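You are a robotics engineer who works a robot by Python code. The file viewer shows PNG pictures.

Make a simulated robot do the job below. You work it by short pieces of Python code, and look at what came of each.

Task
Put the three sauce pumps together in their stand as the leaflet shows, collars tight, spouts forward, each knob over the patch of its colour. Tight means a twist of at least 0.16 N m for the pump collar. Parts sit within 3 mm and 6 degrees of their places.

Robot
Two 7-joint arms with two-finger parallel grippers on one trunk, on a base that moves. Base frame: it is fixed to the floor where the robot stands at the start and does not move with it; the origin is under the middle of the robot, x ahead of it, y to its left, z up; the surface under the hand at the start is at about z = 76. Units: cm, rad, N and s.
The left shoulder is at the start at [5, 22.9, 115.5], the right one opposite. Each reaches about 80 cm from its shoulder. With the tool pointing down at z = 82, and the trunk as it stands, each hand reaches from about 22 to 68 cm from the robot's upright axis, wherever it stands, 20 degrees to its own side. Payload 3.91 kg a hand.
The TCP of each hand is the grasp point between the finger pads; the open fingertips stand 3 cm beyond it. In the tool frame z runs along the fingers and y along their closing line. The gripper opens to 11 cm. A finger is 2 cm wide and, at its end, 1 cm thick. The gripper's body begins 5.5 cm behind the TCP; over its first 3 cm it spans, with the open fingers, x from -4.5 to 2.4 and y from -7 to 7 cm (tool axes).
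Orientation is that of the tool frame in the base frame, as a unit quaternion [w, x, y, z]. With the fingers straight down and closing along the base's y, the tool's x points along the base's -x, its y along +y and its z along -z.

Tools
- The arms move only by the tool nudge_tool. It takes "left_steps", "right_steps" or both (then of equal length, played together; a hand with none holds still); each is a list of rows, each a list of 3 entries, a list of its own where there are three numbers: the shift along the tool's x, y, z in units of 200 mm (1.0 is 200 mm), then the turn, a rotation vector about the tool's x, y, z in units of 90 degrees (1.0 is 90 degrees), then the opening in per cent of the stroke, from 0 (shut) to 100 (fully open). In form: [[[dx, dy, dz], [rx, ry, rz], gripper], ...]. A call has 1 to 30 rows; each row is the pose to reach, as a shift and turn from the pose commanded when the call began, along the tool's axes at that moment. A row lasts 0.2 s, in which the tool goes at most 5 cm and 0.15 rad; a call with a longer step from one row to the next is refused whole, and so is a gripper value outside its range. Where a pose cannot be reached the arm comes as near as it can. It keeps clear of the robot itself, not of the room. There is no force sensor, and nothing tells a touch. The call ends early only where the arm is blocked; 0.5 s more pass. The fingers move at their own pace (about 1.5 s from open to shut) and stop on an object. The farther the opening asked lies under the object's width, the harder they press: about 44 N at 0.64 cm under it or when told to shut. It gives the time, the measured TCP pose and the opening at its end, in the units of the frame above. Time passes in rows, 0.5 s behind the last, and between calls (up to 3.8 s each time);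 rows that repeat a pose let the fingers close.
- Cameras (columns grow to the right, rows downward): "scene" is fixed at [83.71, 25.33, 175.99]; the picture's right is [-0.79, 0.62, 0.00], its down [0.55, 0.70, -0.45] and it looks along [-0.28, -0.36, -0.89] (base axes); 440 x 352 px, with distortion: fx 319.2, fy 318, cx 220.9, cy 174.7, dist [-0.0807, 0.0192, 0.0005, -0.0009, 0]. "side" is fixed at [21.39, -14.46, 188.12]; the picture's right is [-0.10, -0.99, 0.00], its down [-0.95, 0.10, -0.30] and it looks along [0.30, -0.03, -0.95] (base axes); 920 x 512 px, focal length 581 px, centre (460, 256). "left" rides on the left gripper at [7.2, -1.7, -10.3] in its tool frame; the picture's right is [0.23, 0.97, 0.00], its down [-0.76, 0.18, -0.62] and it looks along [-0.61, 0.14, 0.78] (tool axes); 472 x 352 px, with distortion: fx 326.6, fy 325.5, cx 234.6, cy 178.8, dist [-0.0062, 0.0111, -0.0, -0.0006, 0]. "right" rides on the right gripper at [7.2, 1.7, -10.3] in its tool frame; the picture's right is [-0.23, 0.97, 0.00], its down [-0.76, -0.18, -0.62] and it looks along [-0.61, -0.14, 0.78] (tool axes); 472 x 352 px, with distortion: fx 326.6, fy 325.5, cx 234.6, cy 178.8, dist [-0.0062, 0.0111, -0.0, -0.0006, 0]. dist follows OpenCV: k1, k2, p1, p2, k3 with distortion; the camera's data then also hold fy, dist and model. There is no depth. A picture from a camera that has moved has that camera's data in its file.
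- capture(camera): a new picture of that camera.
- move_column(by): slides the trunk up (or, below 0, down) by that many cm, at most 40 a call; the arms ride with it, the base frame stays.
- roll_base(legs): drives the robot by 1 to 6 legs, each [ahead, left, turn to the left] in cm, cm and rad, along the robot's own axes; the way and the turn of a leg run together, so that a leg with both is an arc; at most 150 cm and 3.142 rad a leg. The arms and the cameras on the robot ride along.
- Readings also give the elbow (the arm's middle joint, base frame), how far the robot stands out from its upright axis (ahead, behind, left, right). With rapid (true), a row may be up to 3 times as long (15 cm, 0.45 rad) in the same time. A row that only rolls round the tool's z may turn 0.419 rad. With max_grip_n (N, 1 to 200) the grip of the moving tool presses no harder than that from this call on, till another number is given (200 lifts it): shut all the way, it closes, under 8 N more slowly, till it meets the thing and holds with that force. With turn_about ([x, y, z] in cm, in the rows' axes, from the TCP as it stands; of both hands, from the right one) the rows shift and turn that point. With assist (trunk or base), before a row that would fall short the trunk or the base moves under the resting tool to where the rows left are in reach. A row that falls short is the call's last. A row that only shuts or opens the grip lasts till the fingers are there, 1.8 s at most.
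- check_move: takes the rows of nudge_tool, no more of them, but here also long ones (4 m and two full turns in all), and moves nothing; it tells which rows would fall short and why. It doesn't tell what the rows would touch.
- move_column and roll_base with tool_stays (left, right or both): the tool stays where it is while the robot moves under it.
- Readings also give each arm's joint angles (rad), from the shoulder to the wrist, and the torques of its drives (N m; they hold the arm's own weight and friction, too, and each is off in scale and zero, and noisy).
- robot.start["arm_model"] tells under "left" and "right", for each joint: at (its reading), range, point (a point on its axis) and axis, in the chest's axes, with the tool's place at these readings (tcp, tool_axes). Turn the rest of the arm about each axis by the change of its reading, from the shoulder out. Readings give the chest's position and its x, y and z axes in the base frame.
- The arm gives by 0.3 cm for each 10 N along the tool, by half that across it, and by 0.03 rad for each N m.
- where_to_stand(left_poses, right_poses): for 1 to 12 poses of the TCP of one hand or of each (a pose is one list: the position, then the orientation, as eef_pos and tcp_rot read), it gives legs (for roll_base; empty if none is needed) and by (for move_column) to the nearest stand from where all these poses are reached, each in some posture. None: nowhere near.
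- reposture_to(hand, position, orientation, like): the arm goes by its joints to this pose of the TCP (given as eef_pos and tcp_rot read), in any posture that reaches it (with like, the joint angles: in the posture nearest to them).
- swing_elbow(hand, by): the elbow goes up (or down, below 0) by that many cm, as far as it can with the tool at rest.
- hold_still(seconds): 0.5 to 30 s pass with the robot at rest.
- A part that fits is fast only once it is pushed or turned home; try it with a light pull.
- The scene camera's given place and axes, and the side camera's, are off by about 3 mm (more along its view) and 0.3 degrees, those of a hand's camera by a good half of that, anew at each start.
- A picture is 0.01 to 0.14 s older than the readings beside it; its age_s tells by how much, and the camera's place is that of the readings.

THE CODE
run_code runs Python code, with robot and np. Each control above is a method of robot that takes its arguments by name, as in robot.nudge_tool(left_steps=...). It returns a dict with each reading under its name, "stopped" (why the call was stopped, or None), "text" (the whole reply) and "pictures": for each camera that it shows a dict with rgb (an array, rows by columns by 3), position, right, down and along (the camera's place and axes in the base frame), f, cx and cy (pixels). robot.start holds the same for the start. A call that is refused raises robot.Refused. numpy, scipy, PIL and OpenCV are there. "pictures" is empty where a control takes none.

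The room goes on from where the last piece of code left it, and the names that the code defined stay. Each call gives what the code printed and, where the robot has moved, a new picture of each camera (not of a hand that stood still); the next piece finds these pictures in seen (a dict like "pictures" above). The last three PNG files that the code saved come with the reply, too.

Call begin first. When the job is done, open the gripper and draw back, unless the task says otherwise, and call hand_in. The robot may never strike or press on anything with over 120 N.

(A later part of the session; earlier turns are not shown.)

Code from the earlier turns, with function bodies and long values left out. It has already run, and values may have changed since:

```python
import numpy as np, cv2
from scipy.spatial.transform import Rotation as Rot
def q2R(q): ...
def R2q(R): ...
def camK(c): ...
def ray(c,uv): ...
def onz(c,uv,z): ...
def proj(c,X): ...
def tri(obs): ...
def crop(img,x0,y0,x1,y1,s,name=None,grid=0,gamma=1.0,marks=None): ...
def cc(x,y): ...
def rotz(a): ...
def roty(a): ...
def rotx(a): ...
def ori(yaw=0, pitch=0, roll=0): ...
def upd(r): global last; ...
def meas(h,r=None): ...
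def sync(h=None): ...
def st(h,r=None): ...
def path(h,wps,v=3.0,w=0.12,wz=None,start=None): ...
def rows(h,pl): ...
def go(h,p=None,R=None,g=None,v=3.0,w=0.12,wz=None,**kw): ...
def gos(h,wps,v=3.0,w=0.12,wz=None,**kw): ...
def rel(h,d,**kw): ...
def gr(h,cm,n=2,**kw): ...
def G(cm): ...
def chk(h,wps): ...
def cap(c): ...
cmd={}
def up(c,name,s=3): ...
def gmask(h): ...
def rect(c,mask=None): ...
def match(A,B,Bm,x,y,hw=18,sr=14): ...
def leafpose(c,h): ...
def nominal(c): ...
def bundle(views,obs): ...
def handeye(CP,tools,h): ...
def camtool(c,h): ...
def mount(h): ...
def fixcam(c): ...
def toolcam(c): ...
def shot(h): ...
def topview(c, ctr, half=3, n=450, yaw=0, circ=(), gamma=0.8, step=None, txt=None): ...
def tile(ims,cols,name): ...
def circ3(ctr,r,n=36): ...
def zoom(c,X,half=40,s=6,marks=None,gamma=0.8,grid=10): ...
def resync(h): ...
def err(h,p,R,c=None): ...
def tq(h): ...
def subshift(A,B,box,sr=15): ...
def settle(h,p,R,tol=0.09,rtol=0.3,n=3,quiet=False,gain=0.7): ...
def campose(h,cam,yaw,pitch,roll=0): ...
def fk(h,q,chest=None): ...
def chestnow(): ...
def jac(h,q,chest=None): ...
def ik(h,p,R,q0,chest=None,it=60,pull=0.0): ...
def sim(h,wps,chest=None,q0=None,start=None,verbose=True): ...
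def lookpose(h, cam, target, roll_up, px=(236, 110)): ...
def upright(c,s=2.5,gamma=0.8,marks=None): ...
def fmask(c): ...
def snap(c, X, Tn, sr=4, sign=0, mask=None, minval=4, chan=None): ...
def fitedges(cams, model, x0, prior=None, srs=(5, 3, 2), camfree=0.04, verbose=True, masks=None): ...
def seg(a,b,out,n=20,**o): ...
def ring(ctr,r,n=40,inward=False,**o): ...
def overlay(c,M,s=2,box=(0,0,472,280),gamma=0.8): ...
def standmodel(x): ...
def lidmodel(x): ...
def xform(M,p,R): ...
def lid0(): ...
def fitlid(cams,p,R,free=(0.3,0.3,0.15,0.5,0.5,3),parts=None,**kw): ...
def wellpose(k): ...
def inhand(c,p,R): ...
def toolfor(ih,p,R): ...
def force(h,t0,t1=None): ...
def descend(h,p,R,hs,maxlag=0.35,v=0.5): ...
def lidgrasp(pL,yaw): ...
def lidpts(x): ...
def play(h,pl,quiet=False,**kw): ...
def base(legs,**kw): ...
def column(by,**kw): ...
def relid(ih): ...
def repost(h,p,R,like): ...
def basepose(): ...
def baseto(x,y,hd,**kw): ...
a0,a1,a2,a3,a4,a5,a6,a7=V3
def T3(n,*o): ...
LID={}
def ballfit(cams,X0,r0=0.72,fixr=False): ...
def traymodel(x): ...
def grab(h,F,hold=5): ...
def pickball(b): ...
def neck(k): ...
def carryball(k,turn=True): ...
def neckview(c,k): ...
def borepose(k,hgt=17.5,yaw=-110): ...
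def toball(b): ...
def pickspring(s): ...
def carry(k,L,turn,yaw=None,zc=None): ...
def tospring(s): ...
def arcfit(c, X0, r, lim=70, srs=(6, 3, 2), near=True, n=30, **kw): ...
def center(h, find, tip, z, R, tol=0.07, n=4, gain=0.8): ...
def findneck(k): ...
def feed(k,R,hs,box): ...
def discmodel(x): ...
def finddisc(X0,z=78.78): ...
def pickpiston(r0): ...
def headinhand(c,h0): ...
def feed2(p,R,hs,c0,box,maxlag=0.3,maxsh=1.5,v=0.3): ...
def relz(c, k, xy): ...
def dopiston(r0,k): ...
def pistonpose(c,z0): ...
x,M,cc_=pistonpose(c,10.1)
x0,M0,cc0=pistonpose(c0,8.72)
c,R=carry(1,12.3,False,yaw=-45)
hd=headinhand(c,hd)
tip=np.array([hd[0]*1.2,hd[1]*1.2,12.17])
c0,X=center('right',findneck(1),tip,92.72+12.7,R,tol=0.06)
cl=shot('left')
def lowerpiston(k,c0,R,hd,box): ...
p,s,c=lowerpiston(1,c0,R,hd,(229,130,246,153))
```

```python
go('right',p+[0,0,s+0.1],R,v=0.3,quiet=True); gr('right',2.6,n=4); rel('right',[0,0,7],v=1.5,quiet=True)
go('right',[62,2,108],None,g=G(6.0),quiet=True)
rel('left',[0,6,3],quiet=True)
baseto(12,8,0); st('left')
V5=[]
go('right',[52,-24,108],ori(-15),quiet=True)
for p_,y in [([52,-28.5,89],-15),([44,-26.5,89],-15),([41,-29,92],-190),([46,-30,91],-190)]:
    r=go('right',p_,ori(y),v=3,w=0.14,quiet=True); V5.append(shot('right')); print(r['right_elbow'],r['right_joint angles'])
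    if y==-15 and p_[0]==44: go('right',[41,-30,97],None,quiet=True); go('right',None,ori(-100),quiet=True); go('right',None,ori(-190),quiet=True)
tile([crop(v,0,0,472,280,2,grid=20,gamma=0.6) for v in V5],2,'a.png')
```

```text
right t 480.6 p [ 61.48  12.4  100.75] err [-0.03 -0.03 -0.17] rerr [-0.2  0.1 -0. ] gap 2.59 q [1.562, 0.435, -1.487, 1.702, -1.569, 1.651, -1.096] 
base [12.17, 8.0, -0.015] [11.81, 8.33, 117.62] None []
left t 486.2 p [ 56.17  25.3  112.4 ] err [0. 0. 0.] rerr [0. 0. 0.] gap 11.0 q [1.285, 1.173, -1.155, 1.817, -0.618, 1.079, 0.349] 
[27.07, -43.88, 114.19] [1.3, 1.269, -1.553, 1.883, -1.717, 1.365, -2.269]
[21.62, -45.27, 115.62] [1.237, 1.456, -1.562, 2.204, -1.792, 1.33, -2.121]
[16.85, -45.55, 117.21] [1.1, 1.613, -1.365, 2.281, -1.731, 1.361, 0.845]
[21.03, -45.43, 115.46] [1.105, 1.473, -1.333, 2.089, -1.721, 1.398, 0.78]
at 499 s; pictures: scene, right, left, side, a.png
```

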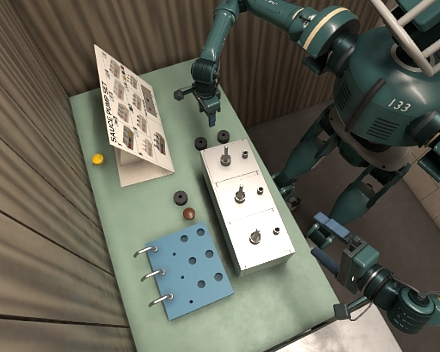

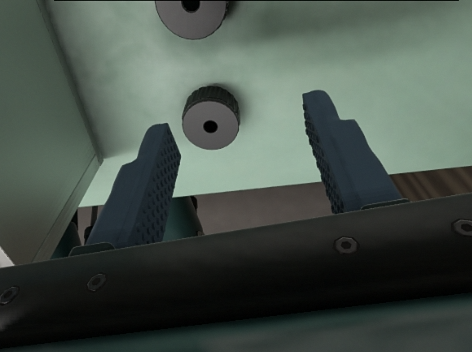

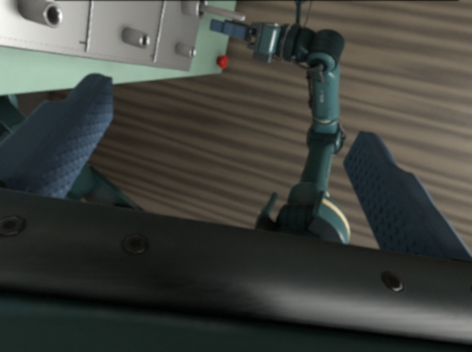

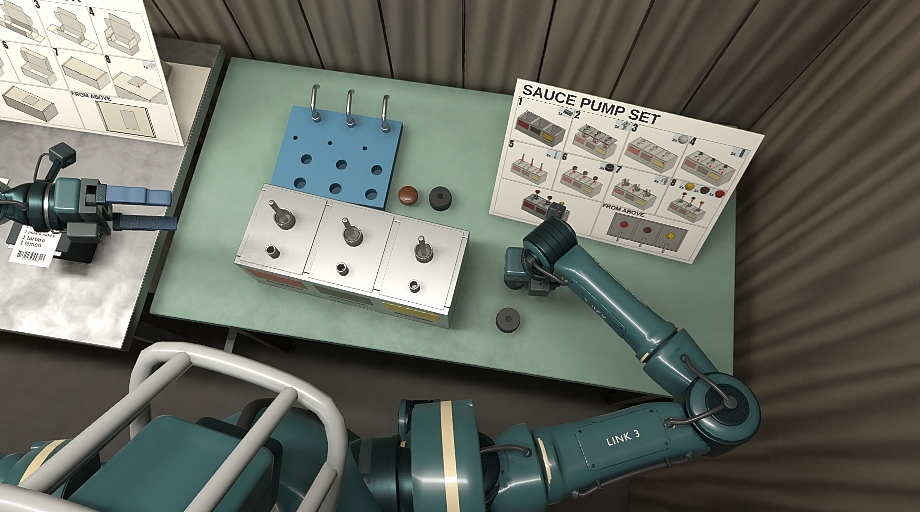

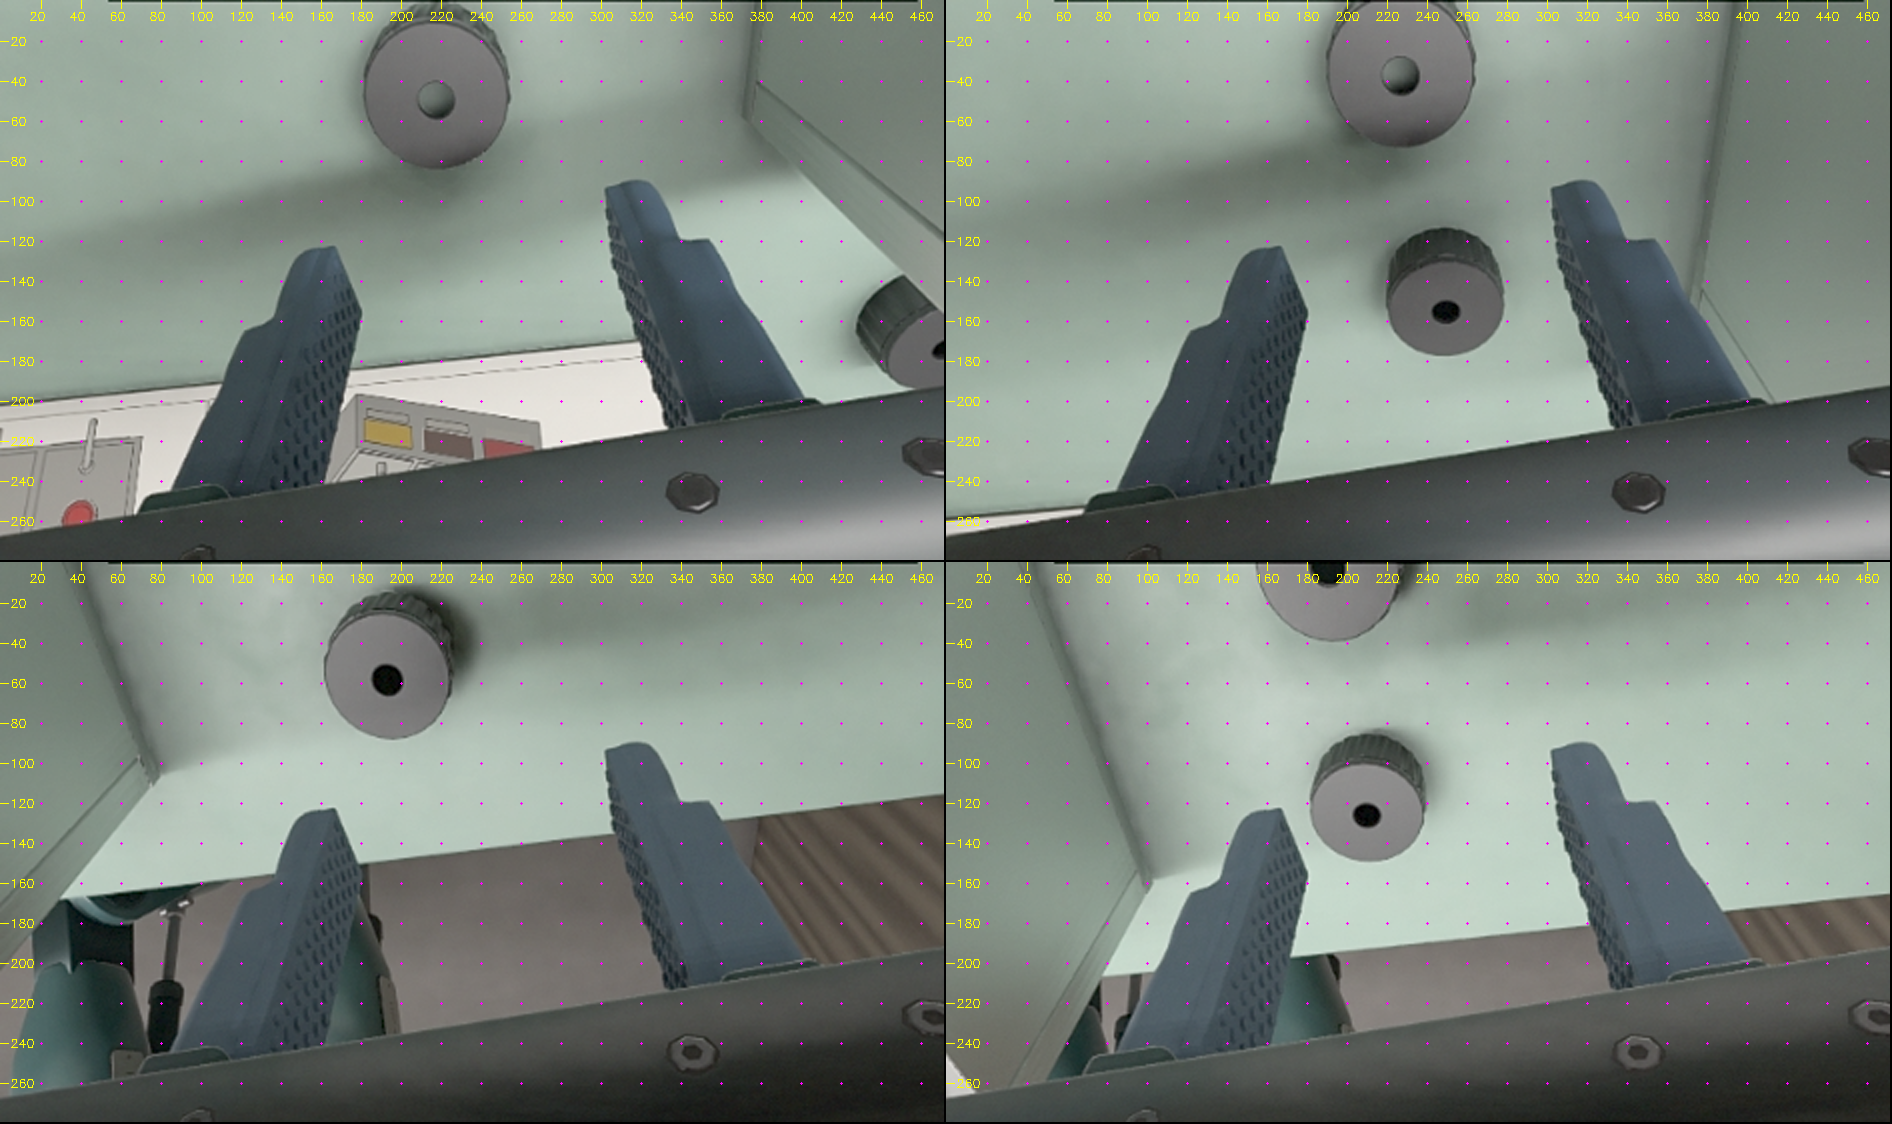

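```python
farf=lambda c,X,Tn:((Tn-X)[:,:2]*(X-c['position'])[:,:2]).sum(1)>0
nearf=lambda c,X,Tn:((Tn-X)[:,:2]*(X-c['position'])[:,:2]).sum(1)<-0.15
def collarmodel(x):
    cx,cy,zt,r,rh,zb,rb=x
    return [ring([cx,cy,zt],r,n=50,only=farf,chan=[-0.2,1,-0.2]),ring([cx,cy,zt],rh,n=24),ring([cx,cy,zb],rb,n=50,only=nearf,chan=[-0.2,1,-0.2])]
xc1,cs1=fitedges(V5[1:],collarmodel,[41.9,-25.7,78.6,2.15,0.56,76,2.2],srs=(5,3,2))
xc2,cs2=fitedges([V5[0],V5[1],V5[3]],collarmodel,[50.3,-28.3,78.6,2.15,0.56,76,2.2],srs=(5,3,2))
xc3,cs3=fitedges([a2,a4,a5,a7],collarmodel,[68.58,-15.34,78.6,2.15,0.56,76,2.2],srs=(4,3,2))
ims=[zoom(c,x[:3],half=50,s=4.5,gamma=0.6,marks=np.vstack([m[0] for m in collarmodel(x)])) for x,cs in ((xc1,cs1),(xc2,cs2[:2]),(xc3,cs3)) for c in cs]
tile(ims,3,'a.png')
```

```text
fit [ 41.925 -26.059  78.551   2.247   0.569  76.028   2.303] n [55, 60, 69] med 0.21 shift [[-0.02, -0.02, -0.01], [0.01, -0.02, -0.01], [0.01, 0.04, 0.02]]
fit [ 50.378 -28.745  78.559   2.245   0.578  76.128   2.317] n [56, 70, 33] med 0.19 shift [[-0.04, 0.0, -0.02], [0.0, -0.03, 0.02], [0.04, 0.03, -0.0]]
fit [ 68.643 -15.374  78.618   2.214   0.549  76.134   2.293] n [72, 70, 54, 70] med 0.14 shift [[0.02, -0.05, 0.03], [0.02, 0.02, -0.01], [-0.04, 0.03, -0.02], [0.0, 0.01, -0.0]]
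at 499 s; pictures: a.png
```

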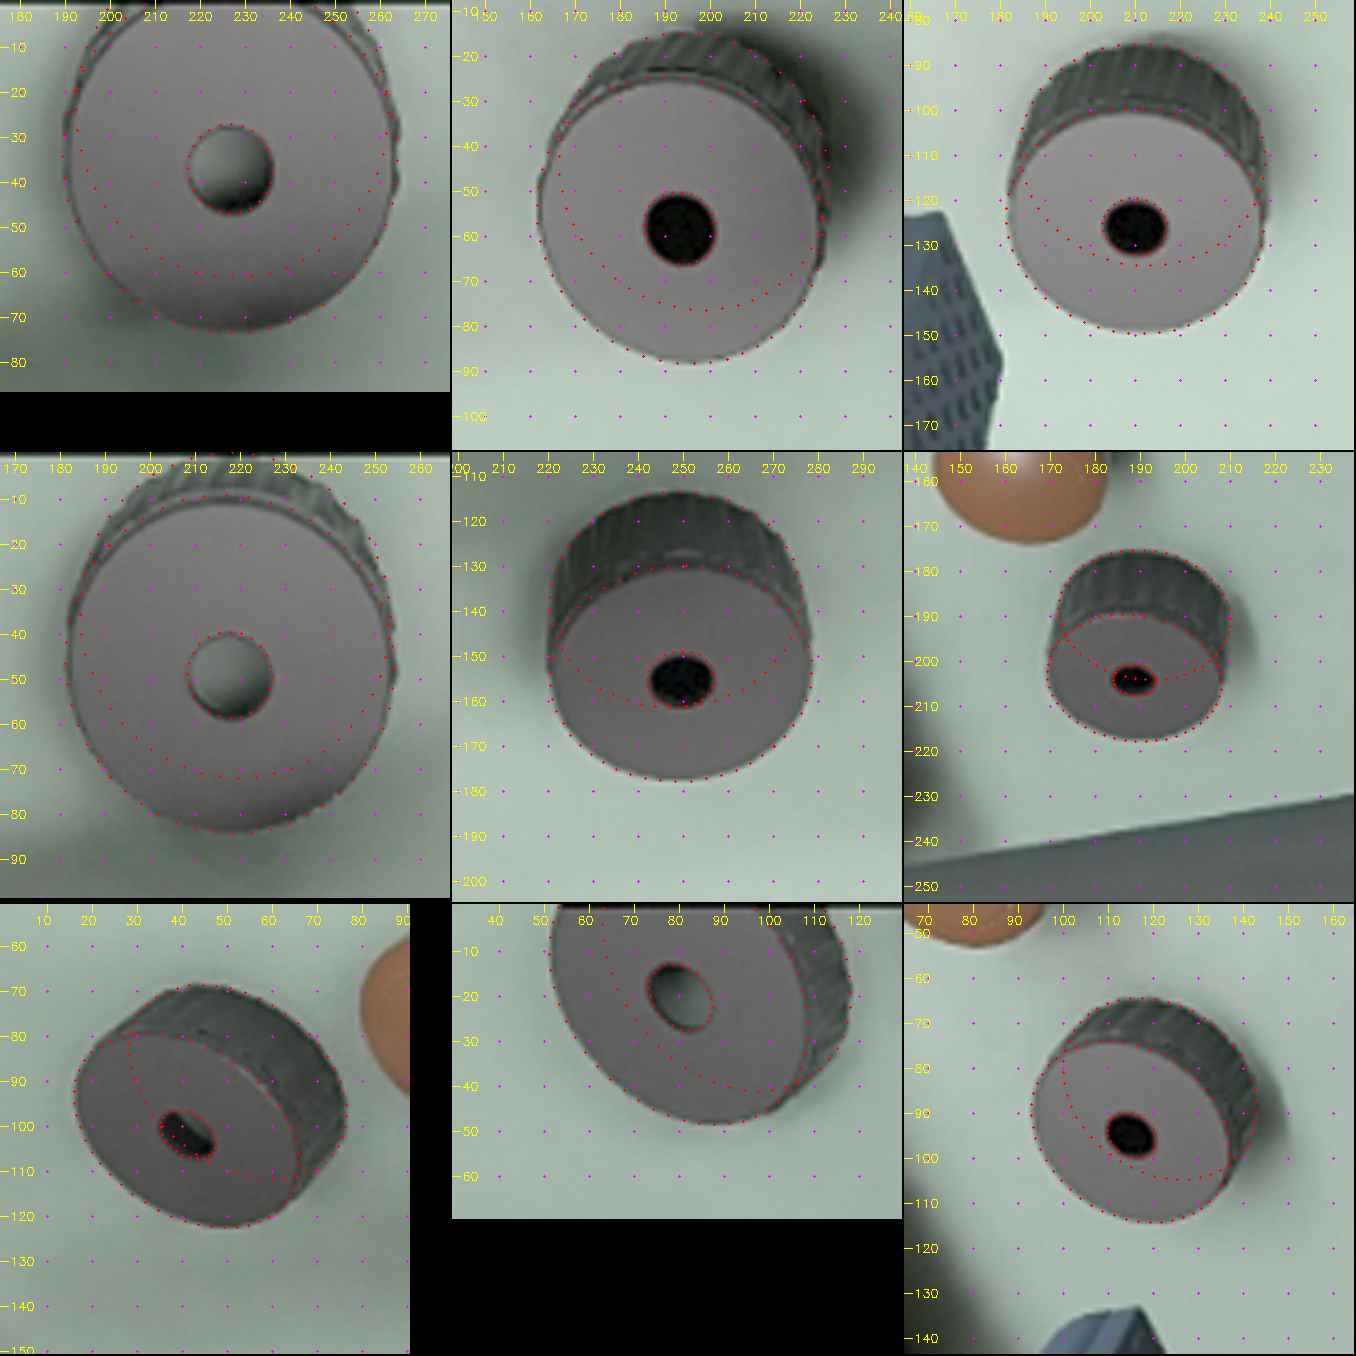

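```python
def holefit(c,X0,r=0.57):
    M=lambda x:[ring([x[0],x[1],X0[2]],r,n=24),ring([x[0],x[1],X0[2]],2.24,n=50,only=farf)]
    x,cs=fitedges([c],M,X0[:2],camfree=0.0005,verbose=False,srs=(6,3,2))
    X=np.r_[x,X0[2]]; e,nn,ok=snap(c,*M(x)[0][:2],sr=2); q=np.median(abs(((proj(c,M(x)[0][0])-e)*nn).sum(1)))
    return X,q
def collarinhand(c,h0):
    cc_=toolcam(c); m=fmask(c)
    M=lambda x:[ring(x[:3],0.57,n=24),ring(x[:3],2.24,n=60,only=lambda c,X,Tn:(Tn-X)[:,0]<-0.02)]
    x,cs=fitedges([cc_],M,h0,prior=np.array([1,1,0.05]),camfree=0.0005,verbose=False,srs=(5,3,2),masks=[m]); print('collar in hand',x)
    return x,overlay(cc_,M(x),s=3,box=(150,60,325,215),gamma=0.5)
def pickcollar(X0,yaw):
    R=ori(yaw); X0=np.array([X0[0],X0[1],78.56])
    go('right',X0+[0,0,9],R,g=G(5.9),v=3,quiet=True); settle('right',X0+[0,0,4.3],R,n=2)
    center('right',lambda c:holefit(c,X0),[0,0,4.3],78.56+4.3,R,tol=0.15,n=2)
    rel('right',[0,0,-2.85],v=1,quiet=True)
    c0,X=center('right',lambda c:holefit(c,X0),[0,0,1.45],80.0,R,tol=0.06,n=3)
    grab('right',14); c1=shot('right'); zh=(c0['P'][2]+c1['P'][2])/2-78.56
    h1,i1=collarinhand(c1,[0,0,zh])
    rel('right',[0,0,0.5],v=0.25,quiet=True); c2=shot('right'); h2,i2=collarinhand(c2,h1); print('shift',subshift(c1,c2,(215,125,260,165)))
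    return h2,c2,[i1,i2]
go('right',[47,-30,97],None,quiet=True); go('right',None,ori(-100),quiet=True); go('right',None,ori(-15),quiet=True)
hc,cc0,ims=pickcollar(xc2,-15); tile(ims,2,'a.png')
```

```text
settle 1 err [0.07 0.03 0.08] [ 0.06 -0.16 -0.  ]
  centre 0 off [-0.08 -0.05 -0.08] fit 1.08 rot [-0.1  0.2  0. ]
Traceback (most recent call last):
  File "code76", line 22, in <module>
    hc,cc0,ims=pickcollar(xc2,-15); tile(ims,2,'a.png')
               ~~~~~~~~~~^^^^^^^^^
  File "code76", line 14, in pickcollar
    center('right',lambda c:holefit(c,X0),[0,0,4.3],78.56+4.3,R,tol=0.15,n=2)
    ~~~~~~^^^^^^^^^^^^^^^^^^^^^^^^^^^^^^^^^^^^^^^^^^^^^^^^^^^^^^^^^^^^^^^^^^^
RuntimeError: bad fit
at 510 s; pictures: scene, right, side
```

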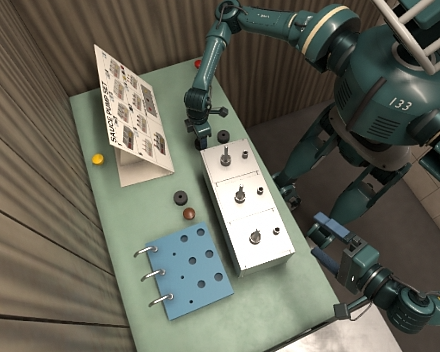

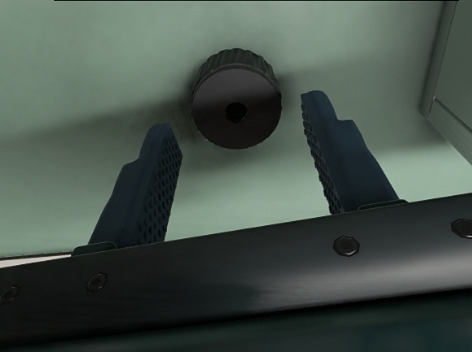

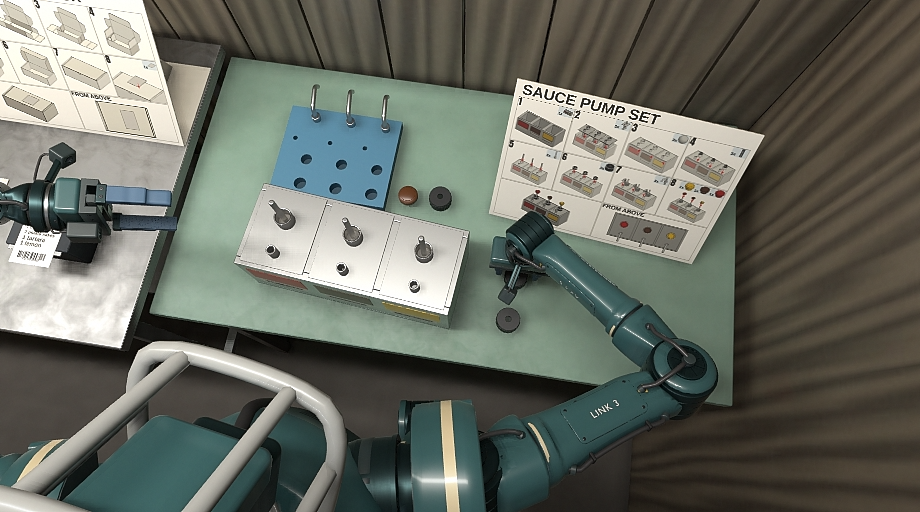

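```python
def holefit(c,X0): return arcfit(c,X0,2.24,lim=75,near=False,chan=[0,1,0])
def collarinhand(c,h0,r=2.24):
    X0=c['P']+c['R']@np.array(h0); X,q=arcfit(c,X0,r,lim=50,near=False,srs=(4,2,2)); h=c['R'].T@(X-c['P']); print('collar in hand',h,round(q,2))
    return h,zoom(c,X,half=80,s=3,gamma=0.5,marks=np.vstack([circ3(X,2.24),circ3(X,0.57,16)]))
def pickcollar(X0,yaw,approach=True):
    R=ori(yaw); X0=np.array([X0[0],X0[1],78.56])
    if approach: go('right',X0+[0,0,9],R,g=G(5.9),v=3,quiet=True); settle('right',X0+[0,0,4.3],R,n=2)
    center('right',lambda c:holefit(c,X0),[0,0,4.3],78.56+4.3,R,tol=0.15,n=2)
    rel('right',[0,0,-2.85],v=1,quiet=True)
    c0,X=center('right',lambda c:holefit(c,X0),[0,0,1.45],80.0,R,tol=0.06,n=3)
    grab('right',14); c1=shot('right'); zh=(c0['P'][2]+c1['P'][2])/2-78.56
    h1,i1=collarinhand(c1,[0,0,zh])
    rel('right',[0,0,0.5],v=0.25,quiet=True); c2=shot('right'); h2,i2=collarinhand(c2,h1)
    return h2,c2,[i1,i2]
hc,cc0,ims=pickcollar(xc2,-15,False); tile(ims,2,'a.png')
```

```text
centre 0 off [-0.1  -0.02 -0.08] fit 0.24 rot [-0.1  0.2  0. ]
  centre 0 off [ 0.03  0.03 -0.05] fit 0.22 rot [ 0.   0.1 -0. ]
gap 4.62
collar in hand [-0.036  0.021  1.487] 0.16
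collar in hand [-0.038  0.016  1.487] 0.14
at 514 s; pictures: scene, right, side, a.png
```

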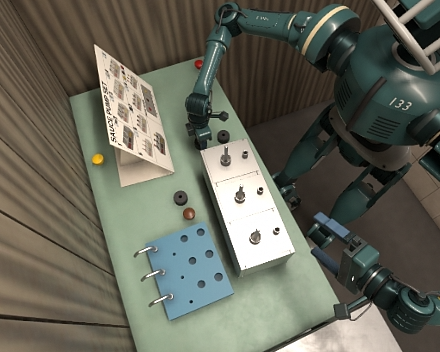

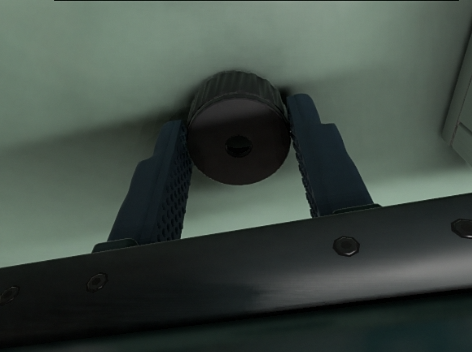

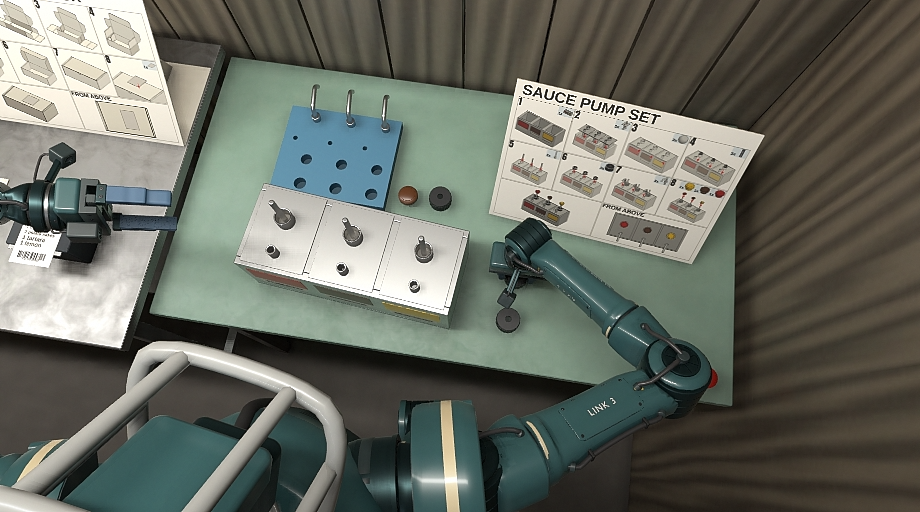

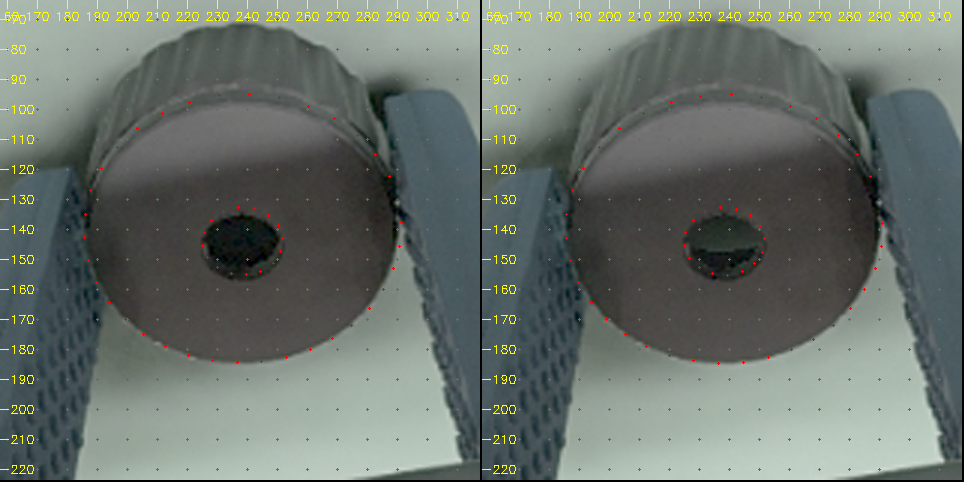

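```python
def collarinhand(c,h0):
    cc_=toolcam(c); cc_['rgb']=(255*(c['rgb']/255.)**0.5).astype(np.uint8); m=fmask(c)
    M=lambda x:[ring(x[:3],0.57,n=30,sign=1,minval=2),ring(x[:3],x[3],n=60,only=lambda c,X,Tn:np.abs((Tn-X)[:,0])>0.03,minval=2)]
    x,cs=fitedges([cc_],M,[*h0,2.16],prior=np.array([1,1,0.01,0.1]),camfree=0.0005,verbose=False,srs=(3,2,2),masks=[m]); print('collar in hand',x)
    return x[:3],overlay(cc_,M(x),s=3,box=(150,60,325,215),gamma=1)
hc,im0=collarinhand(cc0,hc+[-0.08,0,0])
go('right',[50.5,-29,109.5],None,v=3,quiet=True)
def rodviews(k,yaws=(-110,-20)):
    out=[]
    for y in yaws:
        R=ori(y); go('right',neck(k)+[0,0,17.3]-1.2*rotz(y)[:,0],R,v=3,w=0.14,quiet=True); out.append(shot('right'))
    st('right'); return out
def rodfit(k,cs):
    n=neck(k); ims=[]
    M=lambda x:[ring(x[:3],0.335,n=20),ring([x[3],x[4],90.19],1.6,n=50,only=lambda c,X,Tn:((Tn-X)[:,:2]*(X-c['position'])[:,:2]).sum(1)<-0.2)]
    for c in cs: ims.append(topview(c,[n[0],n[1],99.35],half=1.5,n=420,yaw=0,circ=(0.335,0.5),step=0.5))
    return ims
RV=rodviews(-1); hc,im1=collarinhand(RV[-1],hc)
tile([im0,im1]+rodfit(-1,RV),4,'a.png')
```

```text
collar in hand [-0.112 -0.005  1.487  2.18 ]
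right t 522.5 p [ 51.7  -11.37 110.14] err [ 0.08 -0.2   0.12] rerr [0.4 0.1 0.2] gap 4.62 q [1.428, 0.775, -1.009, 1.974, -1.478, 2.03, -1.616] 
collar in hand [-0.076  0.062  1.486  2.193]
at 523 s; pictures: scene, right, side
```

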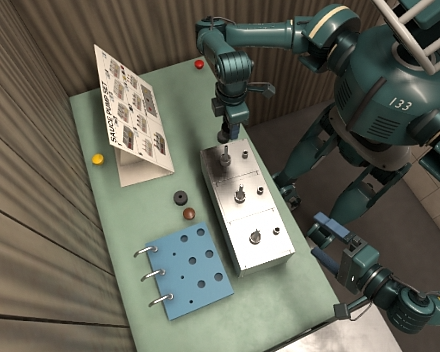

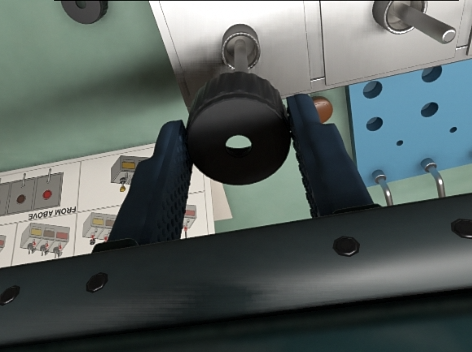

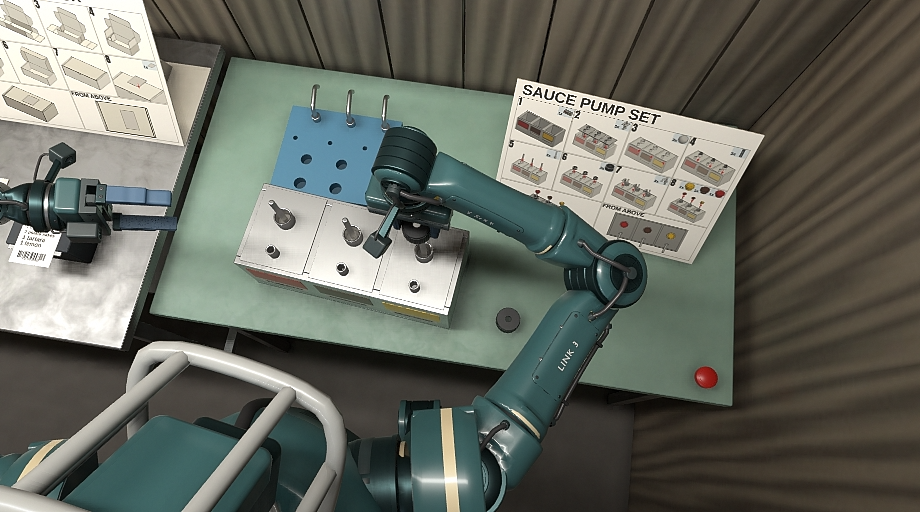

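```python
column(5)
def rodviews(k,yaws=(-110,-20)):
    out=[]
    for y in yaws:
        R=ori(y); go('right',neck(k)+[0,0,15.5]+2.0*rotz(y)[:,0],R,v=3,w=0.14,quiet=True); out.append(shot('right'))
    st('right'); return out
RV=rodviews(-1)
def rodfit(k,cs):
    n=neck(k); ims=[]
    for c in cs:
        X,q=findneck(k)(c); print('neck',X,round(q,2))
        ims.append(topview(c,[X[0],X[1],99.35],half=1.5,n=450,yaw=0,circ=(0.335,0.5),step=0.5))
    return ims
tile([im0]+rodfit(-1,RV),3,'a.png')
```

```text
column [11.9, 8.37, 122.61] None
right t 529.4 p [ 54.6  -12.17 108.43] err [-0.03  0.1   0.21] rerr [-0.  -0.2  0.1] gap 4.62 q [1.567, 0.855, -1.419, 1.92, -1.524, 1.71, -1.74] 
neck [ 52.75  -11.584  90.19 ] 9.0
neck [ 52.75  -11.584  90.19 ] 9.0
at 529 s; pictures: scene, right, left, side, a.png
```

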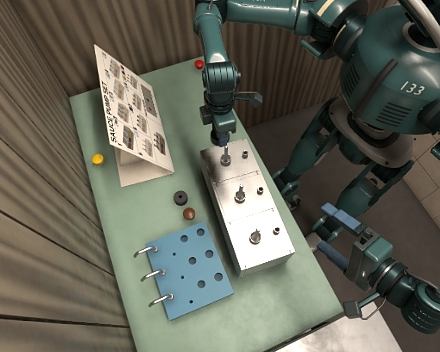

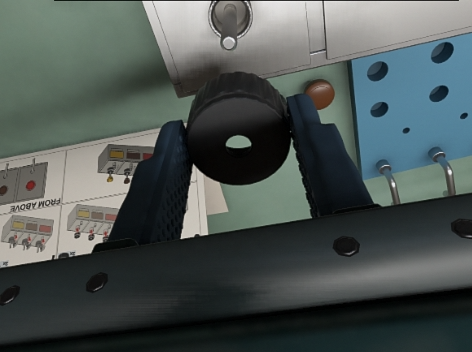

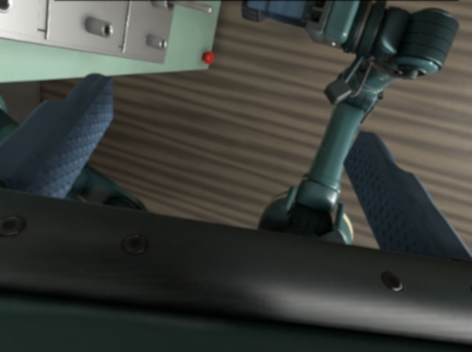

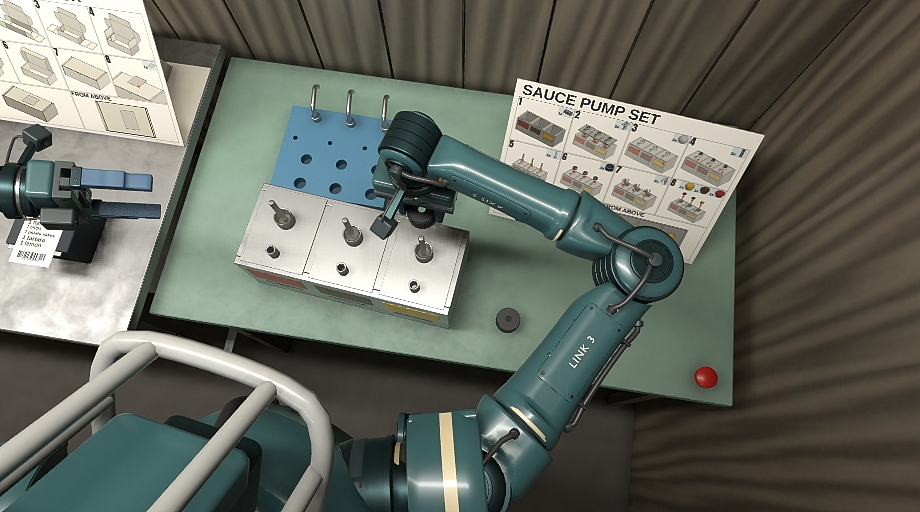

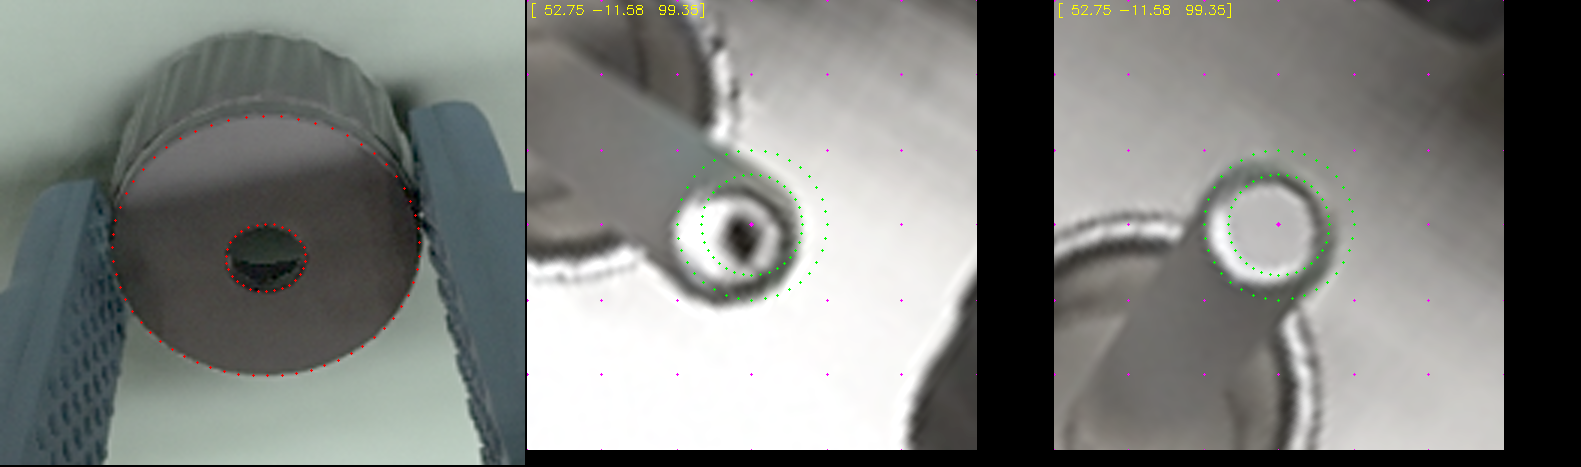

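```python
pl,Rl=lookpose('left',np.array([58,36,104.]),[55,-5,95],[1,0,0],px=(236,80)); print(pl,Rl[:,2])
sim('left',[(pl,Rl)]); r=go('left',pl,Rl); print(r['left_elbow'])
hc=np.array([-0.11,0.0,1.487]); k=-1
R=ori(20)
def axispose(ax,z,R,h): 
    o=R@np.array([h[0],h[1],0]); return np.array([ax[0]-o[0],ax[1]-o[1],z])
go('right',axispose(neck(k),106,R,hc),R,quiet=True)
go('right',axispose(neck(k),102.6,R,hc),R,v=1,quiet=True)
settle('right',axispose(neck(k),102.6,R,hc),R,n=2)
c0,X=center('right',lambda c:(lambda a:(a[0]+[-0.02,0.05,0],a[1]))(findneck(k)(c)),[hc[0],hc[1],3],102.5,R,tol=0.06); st('right'); cl=shot('left')
tile([zoom(c0,c0['P']+c0['R']@[0,0,5],half=85,s=4,gamma=0.5,marks=circ3(X,1.6)),zoom(cl,neck(k)+[0,0,4],half=50,s=6.6)],2,'a.png')
```

```text
[ 54.146  24.066 102.119] [ 0.29  -0.91  -0.296]
q [ 0.83  1.27 -1.24  2.   -0.53  0.49 -0.03] worst 0.01 elbow [ 26.4  59.8 115.9] wrist [ 48.6  41.4 107.8]
left t 531.3 p [ 54.34  24.13 101.89] err [ 0.19  0.06 -0.23] rerr [-0.  -0.   0.1] gap 11.0 q [0.806, 1.253, -1.21, 1.995, -0.548, 0.487, -0.021] 
[26.53, 59.95, 115.25]
settle 2 err [-0.05 -0.03  0.01] [0.   0.24 0.1 ]
  centre 0 off [ 0.02  0.13 -0.11] fit 0.1 rot [-0.  -0.2 -0.1]
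  centre 1 off [ 0.02  0.12 -0.11] fit 0.07 rot [-0.1 -0.3 -0.1]
  centre 2 off [-0.03  0.05 -0.1 ] fit 0.09 rot [-0.  -0.4 -0.1]
right t 535.9 p [ 52.62 -11.6  102.67] err [-0.06 -0.17  0.18] rerr [0.1 0.4 0. ] gap 4.62 q [1.442, 0.876, -1.457, 2.0, -1.635, 1.62, -2.389]
at 536 s; pictures: scene, right, left, side, a.png
```

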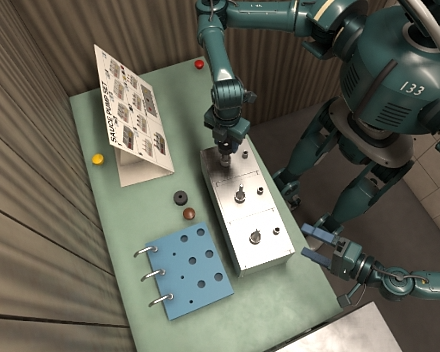

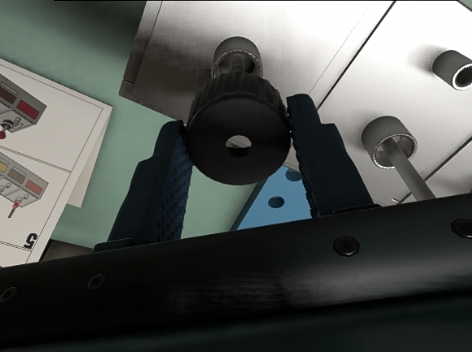

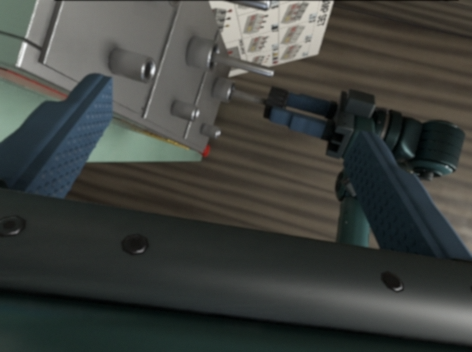

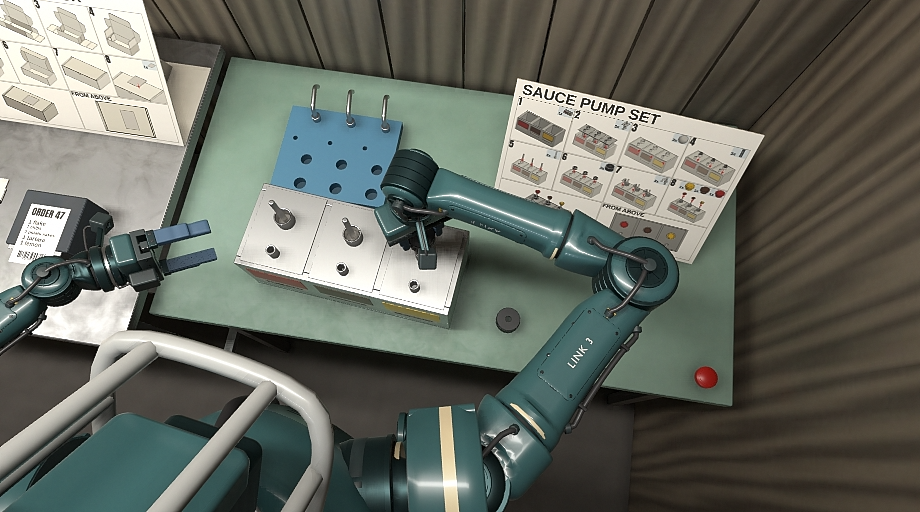

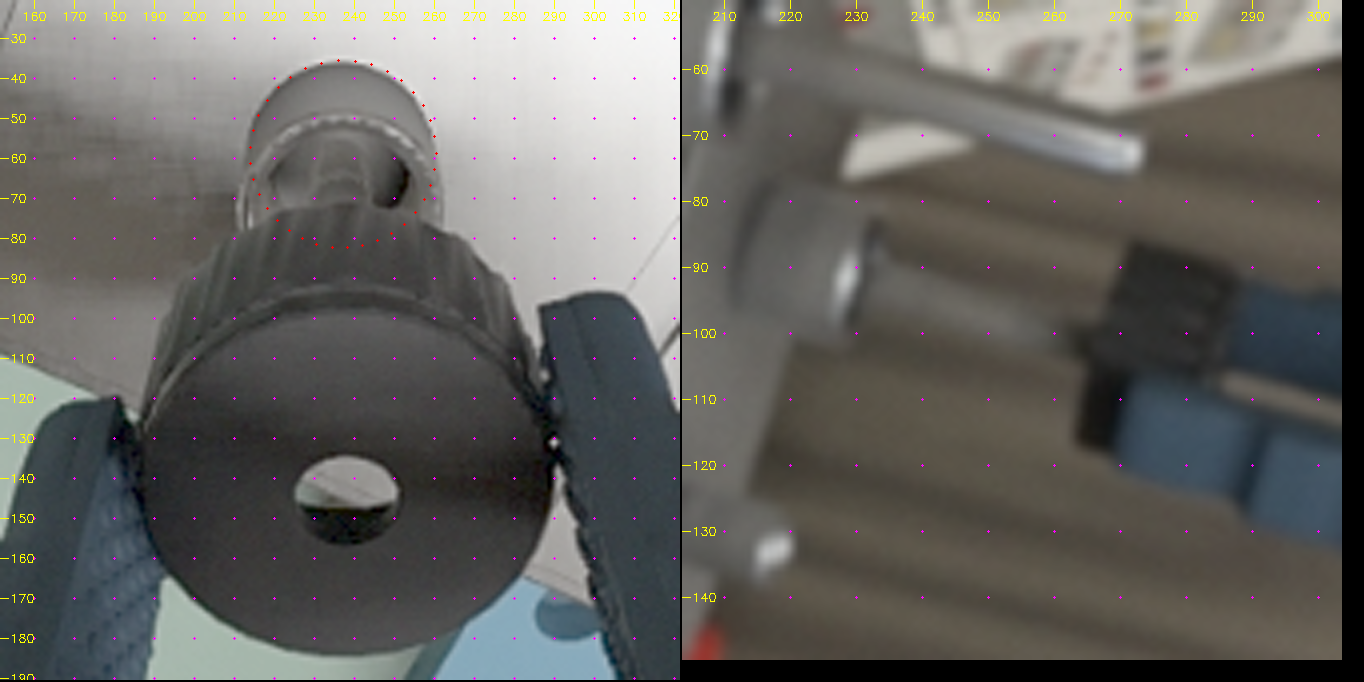

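```python
p=cmd['right'][0].copy(); p[2]=0
CB=(205,82,268,112)
cs=feed2(p,R,[101.7,101.3,100.9,100.5,100.0,99.0,98.0,97.2],c0,CB,maxlag=0.4,maxsh=2.0); c=cs[-1]
tile([zoom(c,c['P']+c['R']@[0,0,3],half=85,s=3,gamma=0.5) for c in (cs[min(2,len(cs)-1)],cs[min(4,len(cs)-1)],cs[-1])],3,'a.png')
```

```text
+101.70 z 101.69 err [-0.12 -0.08 -0.01] F [ 0.2  0.5 -0. ] shift [-0. -0.] gap 4.62
+101.30 z 101.29 err [-0.13 -0.03 -0.01] F [-0.1  0.5  0.4] shift [-0.1  0. ] gap 4.62
+100.90 z 100.79 err [-0.13 -0.06 -0.11] F [0.1 0.4 0.1] shift [-0.1  0. ] gap 4.62
+100.50 z 100.39 err [-0.15 -0.06 -0.11] F [0.3 0.7 0.5] shift [-0.1  0. ] gap 4.62
+100.00 z 100.10 err [-0.   0.   0.1] F [ 0.7  0.5 -0.9] shift [-0.1  0. ] gap 4.62
+99.00 z 99.04 err [-0.06 -0.02  0.04] F [ 1.   0.7 -3. ] shift [-0.1  0. ] gap 4.62
+98.00 z 97.99 err [-0.04 -0.05 -0.01] F [ 0.7  0.6 -1.1] shift [-0.1  0. ] gap 4.62
+97.20 z 97.12 err [ 0.    0.07 -0.08] F [ 0.3 -0.2 -0.3] shift [-0.1  0. ] gap 4.62
at 543 s; pictures: scene, right, side, a.png
```

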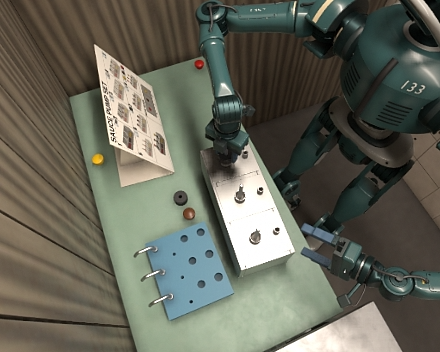

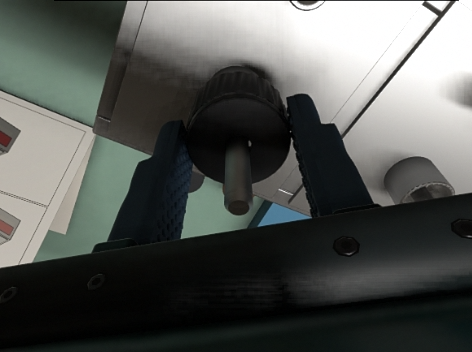

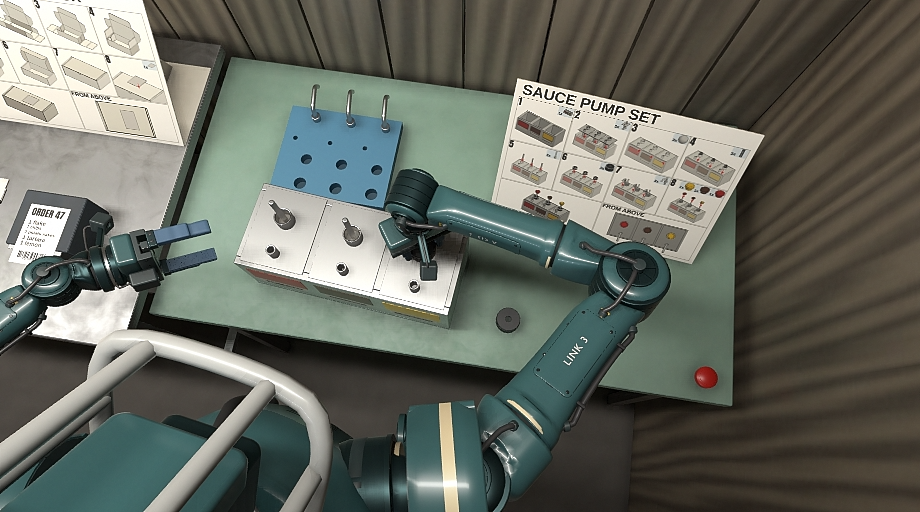

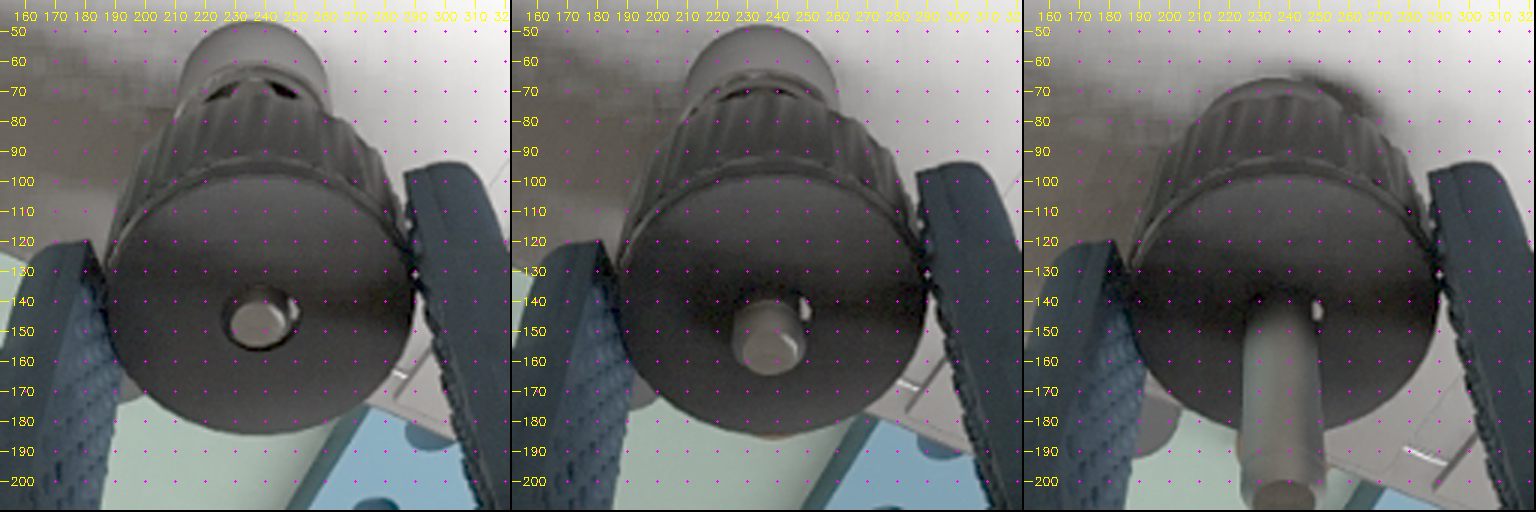

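```python
X,q=arcfit(c,[LID[k][0][0],LID[k][0][1],90.19],1.6,lim=35,srs=(3,2)); print(X,q,X-(c['P']+c['R']@hc))
cs=feed2(p,R,[96.9,96.65,96.4,96.15,95.9,95.65,95.4,95.15,94.9],c0,CB,maxlag=0.22,maxsh=2.0); c=cs[-1]; cl=shot('left')
tile([zoom(c,c['P']+c['R']@[0,0,3],half=85,s=3.5,gamma=0.5),zoom(cl,neck(k)+[0,0,1],half=30,s=10)],2,'a.png'); print(tq('right'))
```

```text
[ 52.847 -11.431  90.19 ] 0.11835501002569136 [ 0.068 -0.114 -5.439]
+96.90 z 96.74 err [-0.07 -0.02 -0.16] F [-0.  -0.2  0.4] shift [-0.2  0. ] gap 4.62
+96.65 z 96.58 err [ 0.02 -0.05 -0.07] F [ 0.4  0.1 -0.6] shift [-0.2  0. ] gap 4.62
+96.40 z 96.32 err [-0.03 -0.09 -0.08] F [-0.1  0.7  0.9] shift [-0.1  0. ] gap 4.62
+96.15 z 96.07 err [-0.12 -0.17 -0.08] F [-0.1  0.9 -0.6] shift [-0.2  0. ] gap 4.62
+95.90 z 95.88 err [-0.04 -0.14 -0.02] F [0.4 1.1 0. ] shift [-0.2  0. ] gap 4.62
+95.65 z 95.58 err [-0.04 -0.02 -0.07] F [ 0.   0.5 -0.9] shift [-0.2 -0. ] gap 4.62
+95.40 z 95.58 err [-0.05 -0.02  0.18] F [-0.9  0.1  4.3] shift [-0.2 -0. ] gap 4.62
+95.15 z 95.56 err [-0.12 -0.07  0.41] F [-1.4 -0.8 10.9] shift [-0.2 -0. ] gap 4.62
[7.49, 0.34, 4.9, -0.1, -0.07, -0.58, 0.06]
at 548 s; pictures: scene, right, side, a.png
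```

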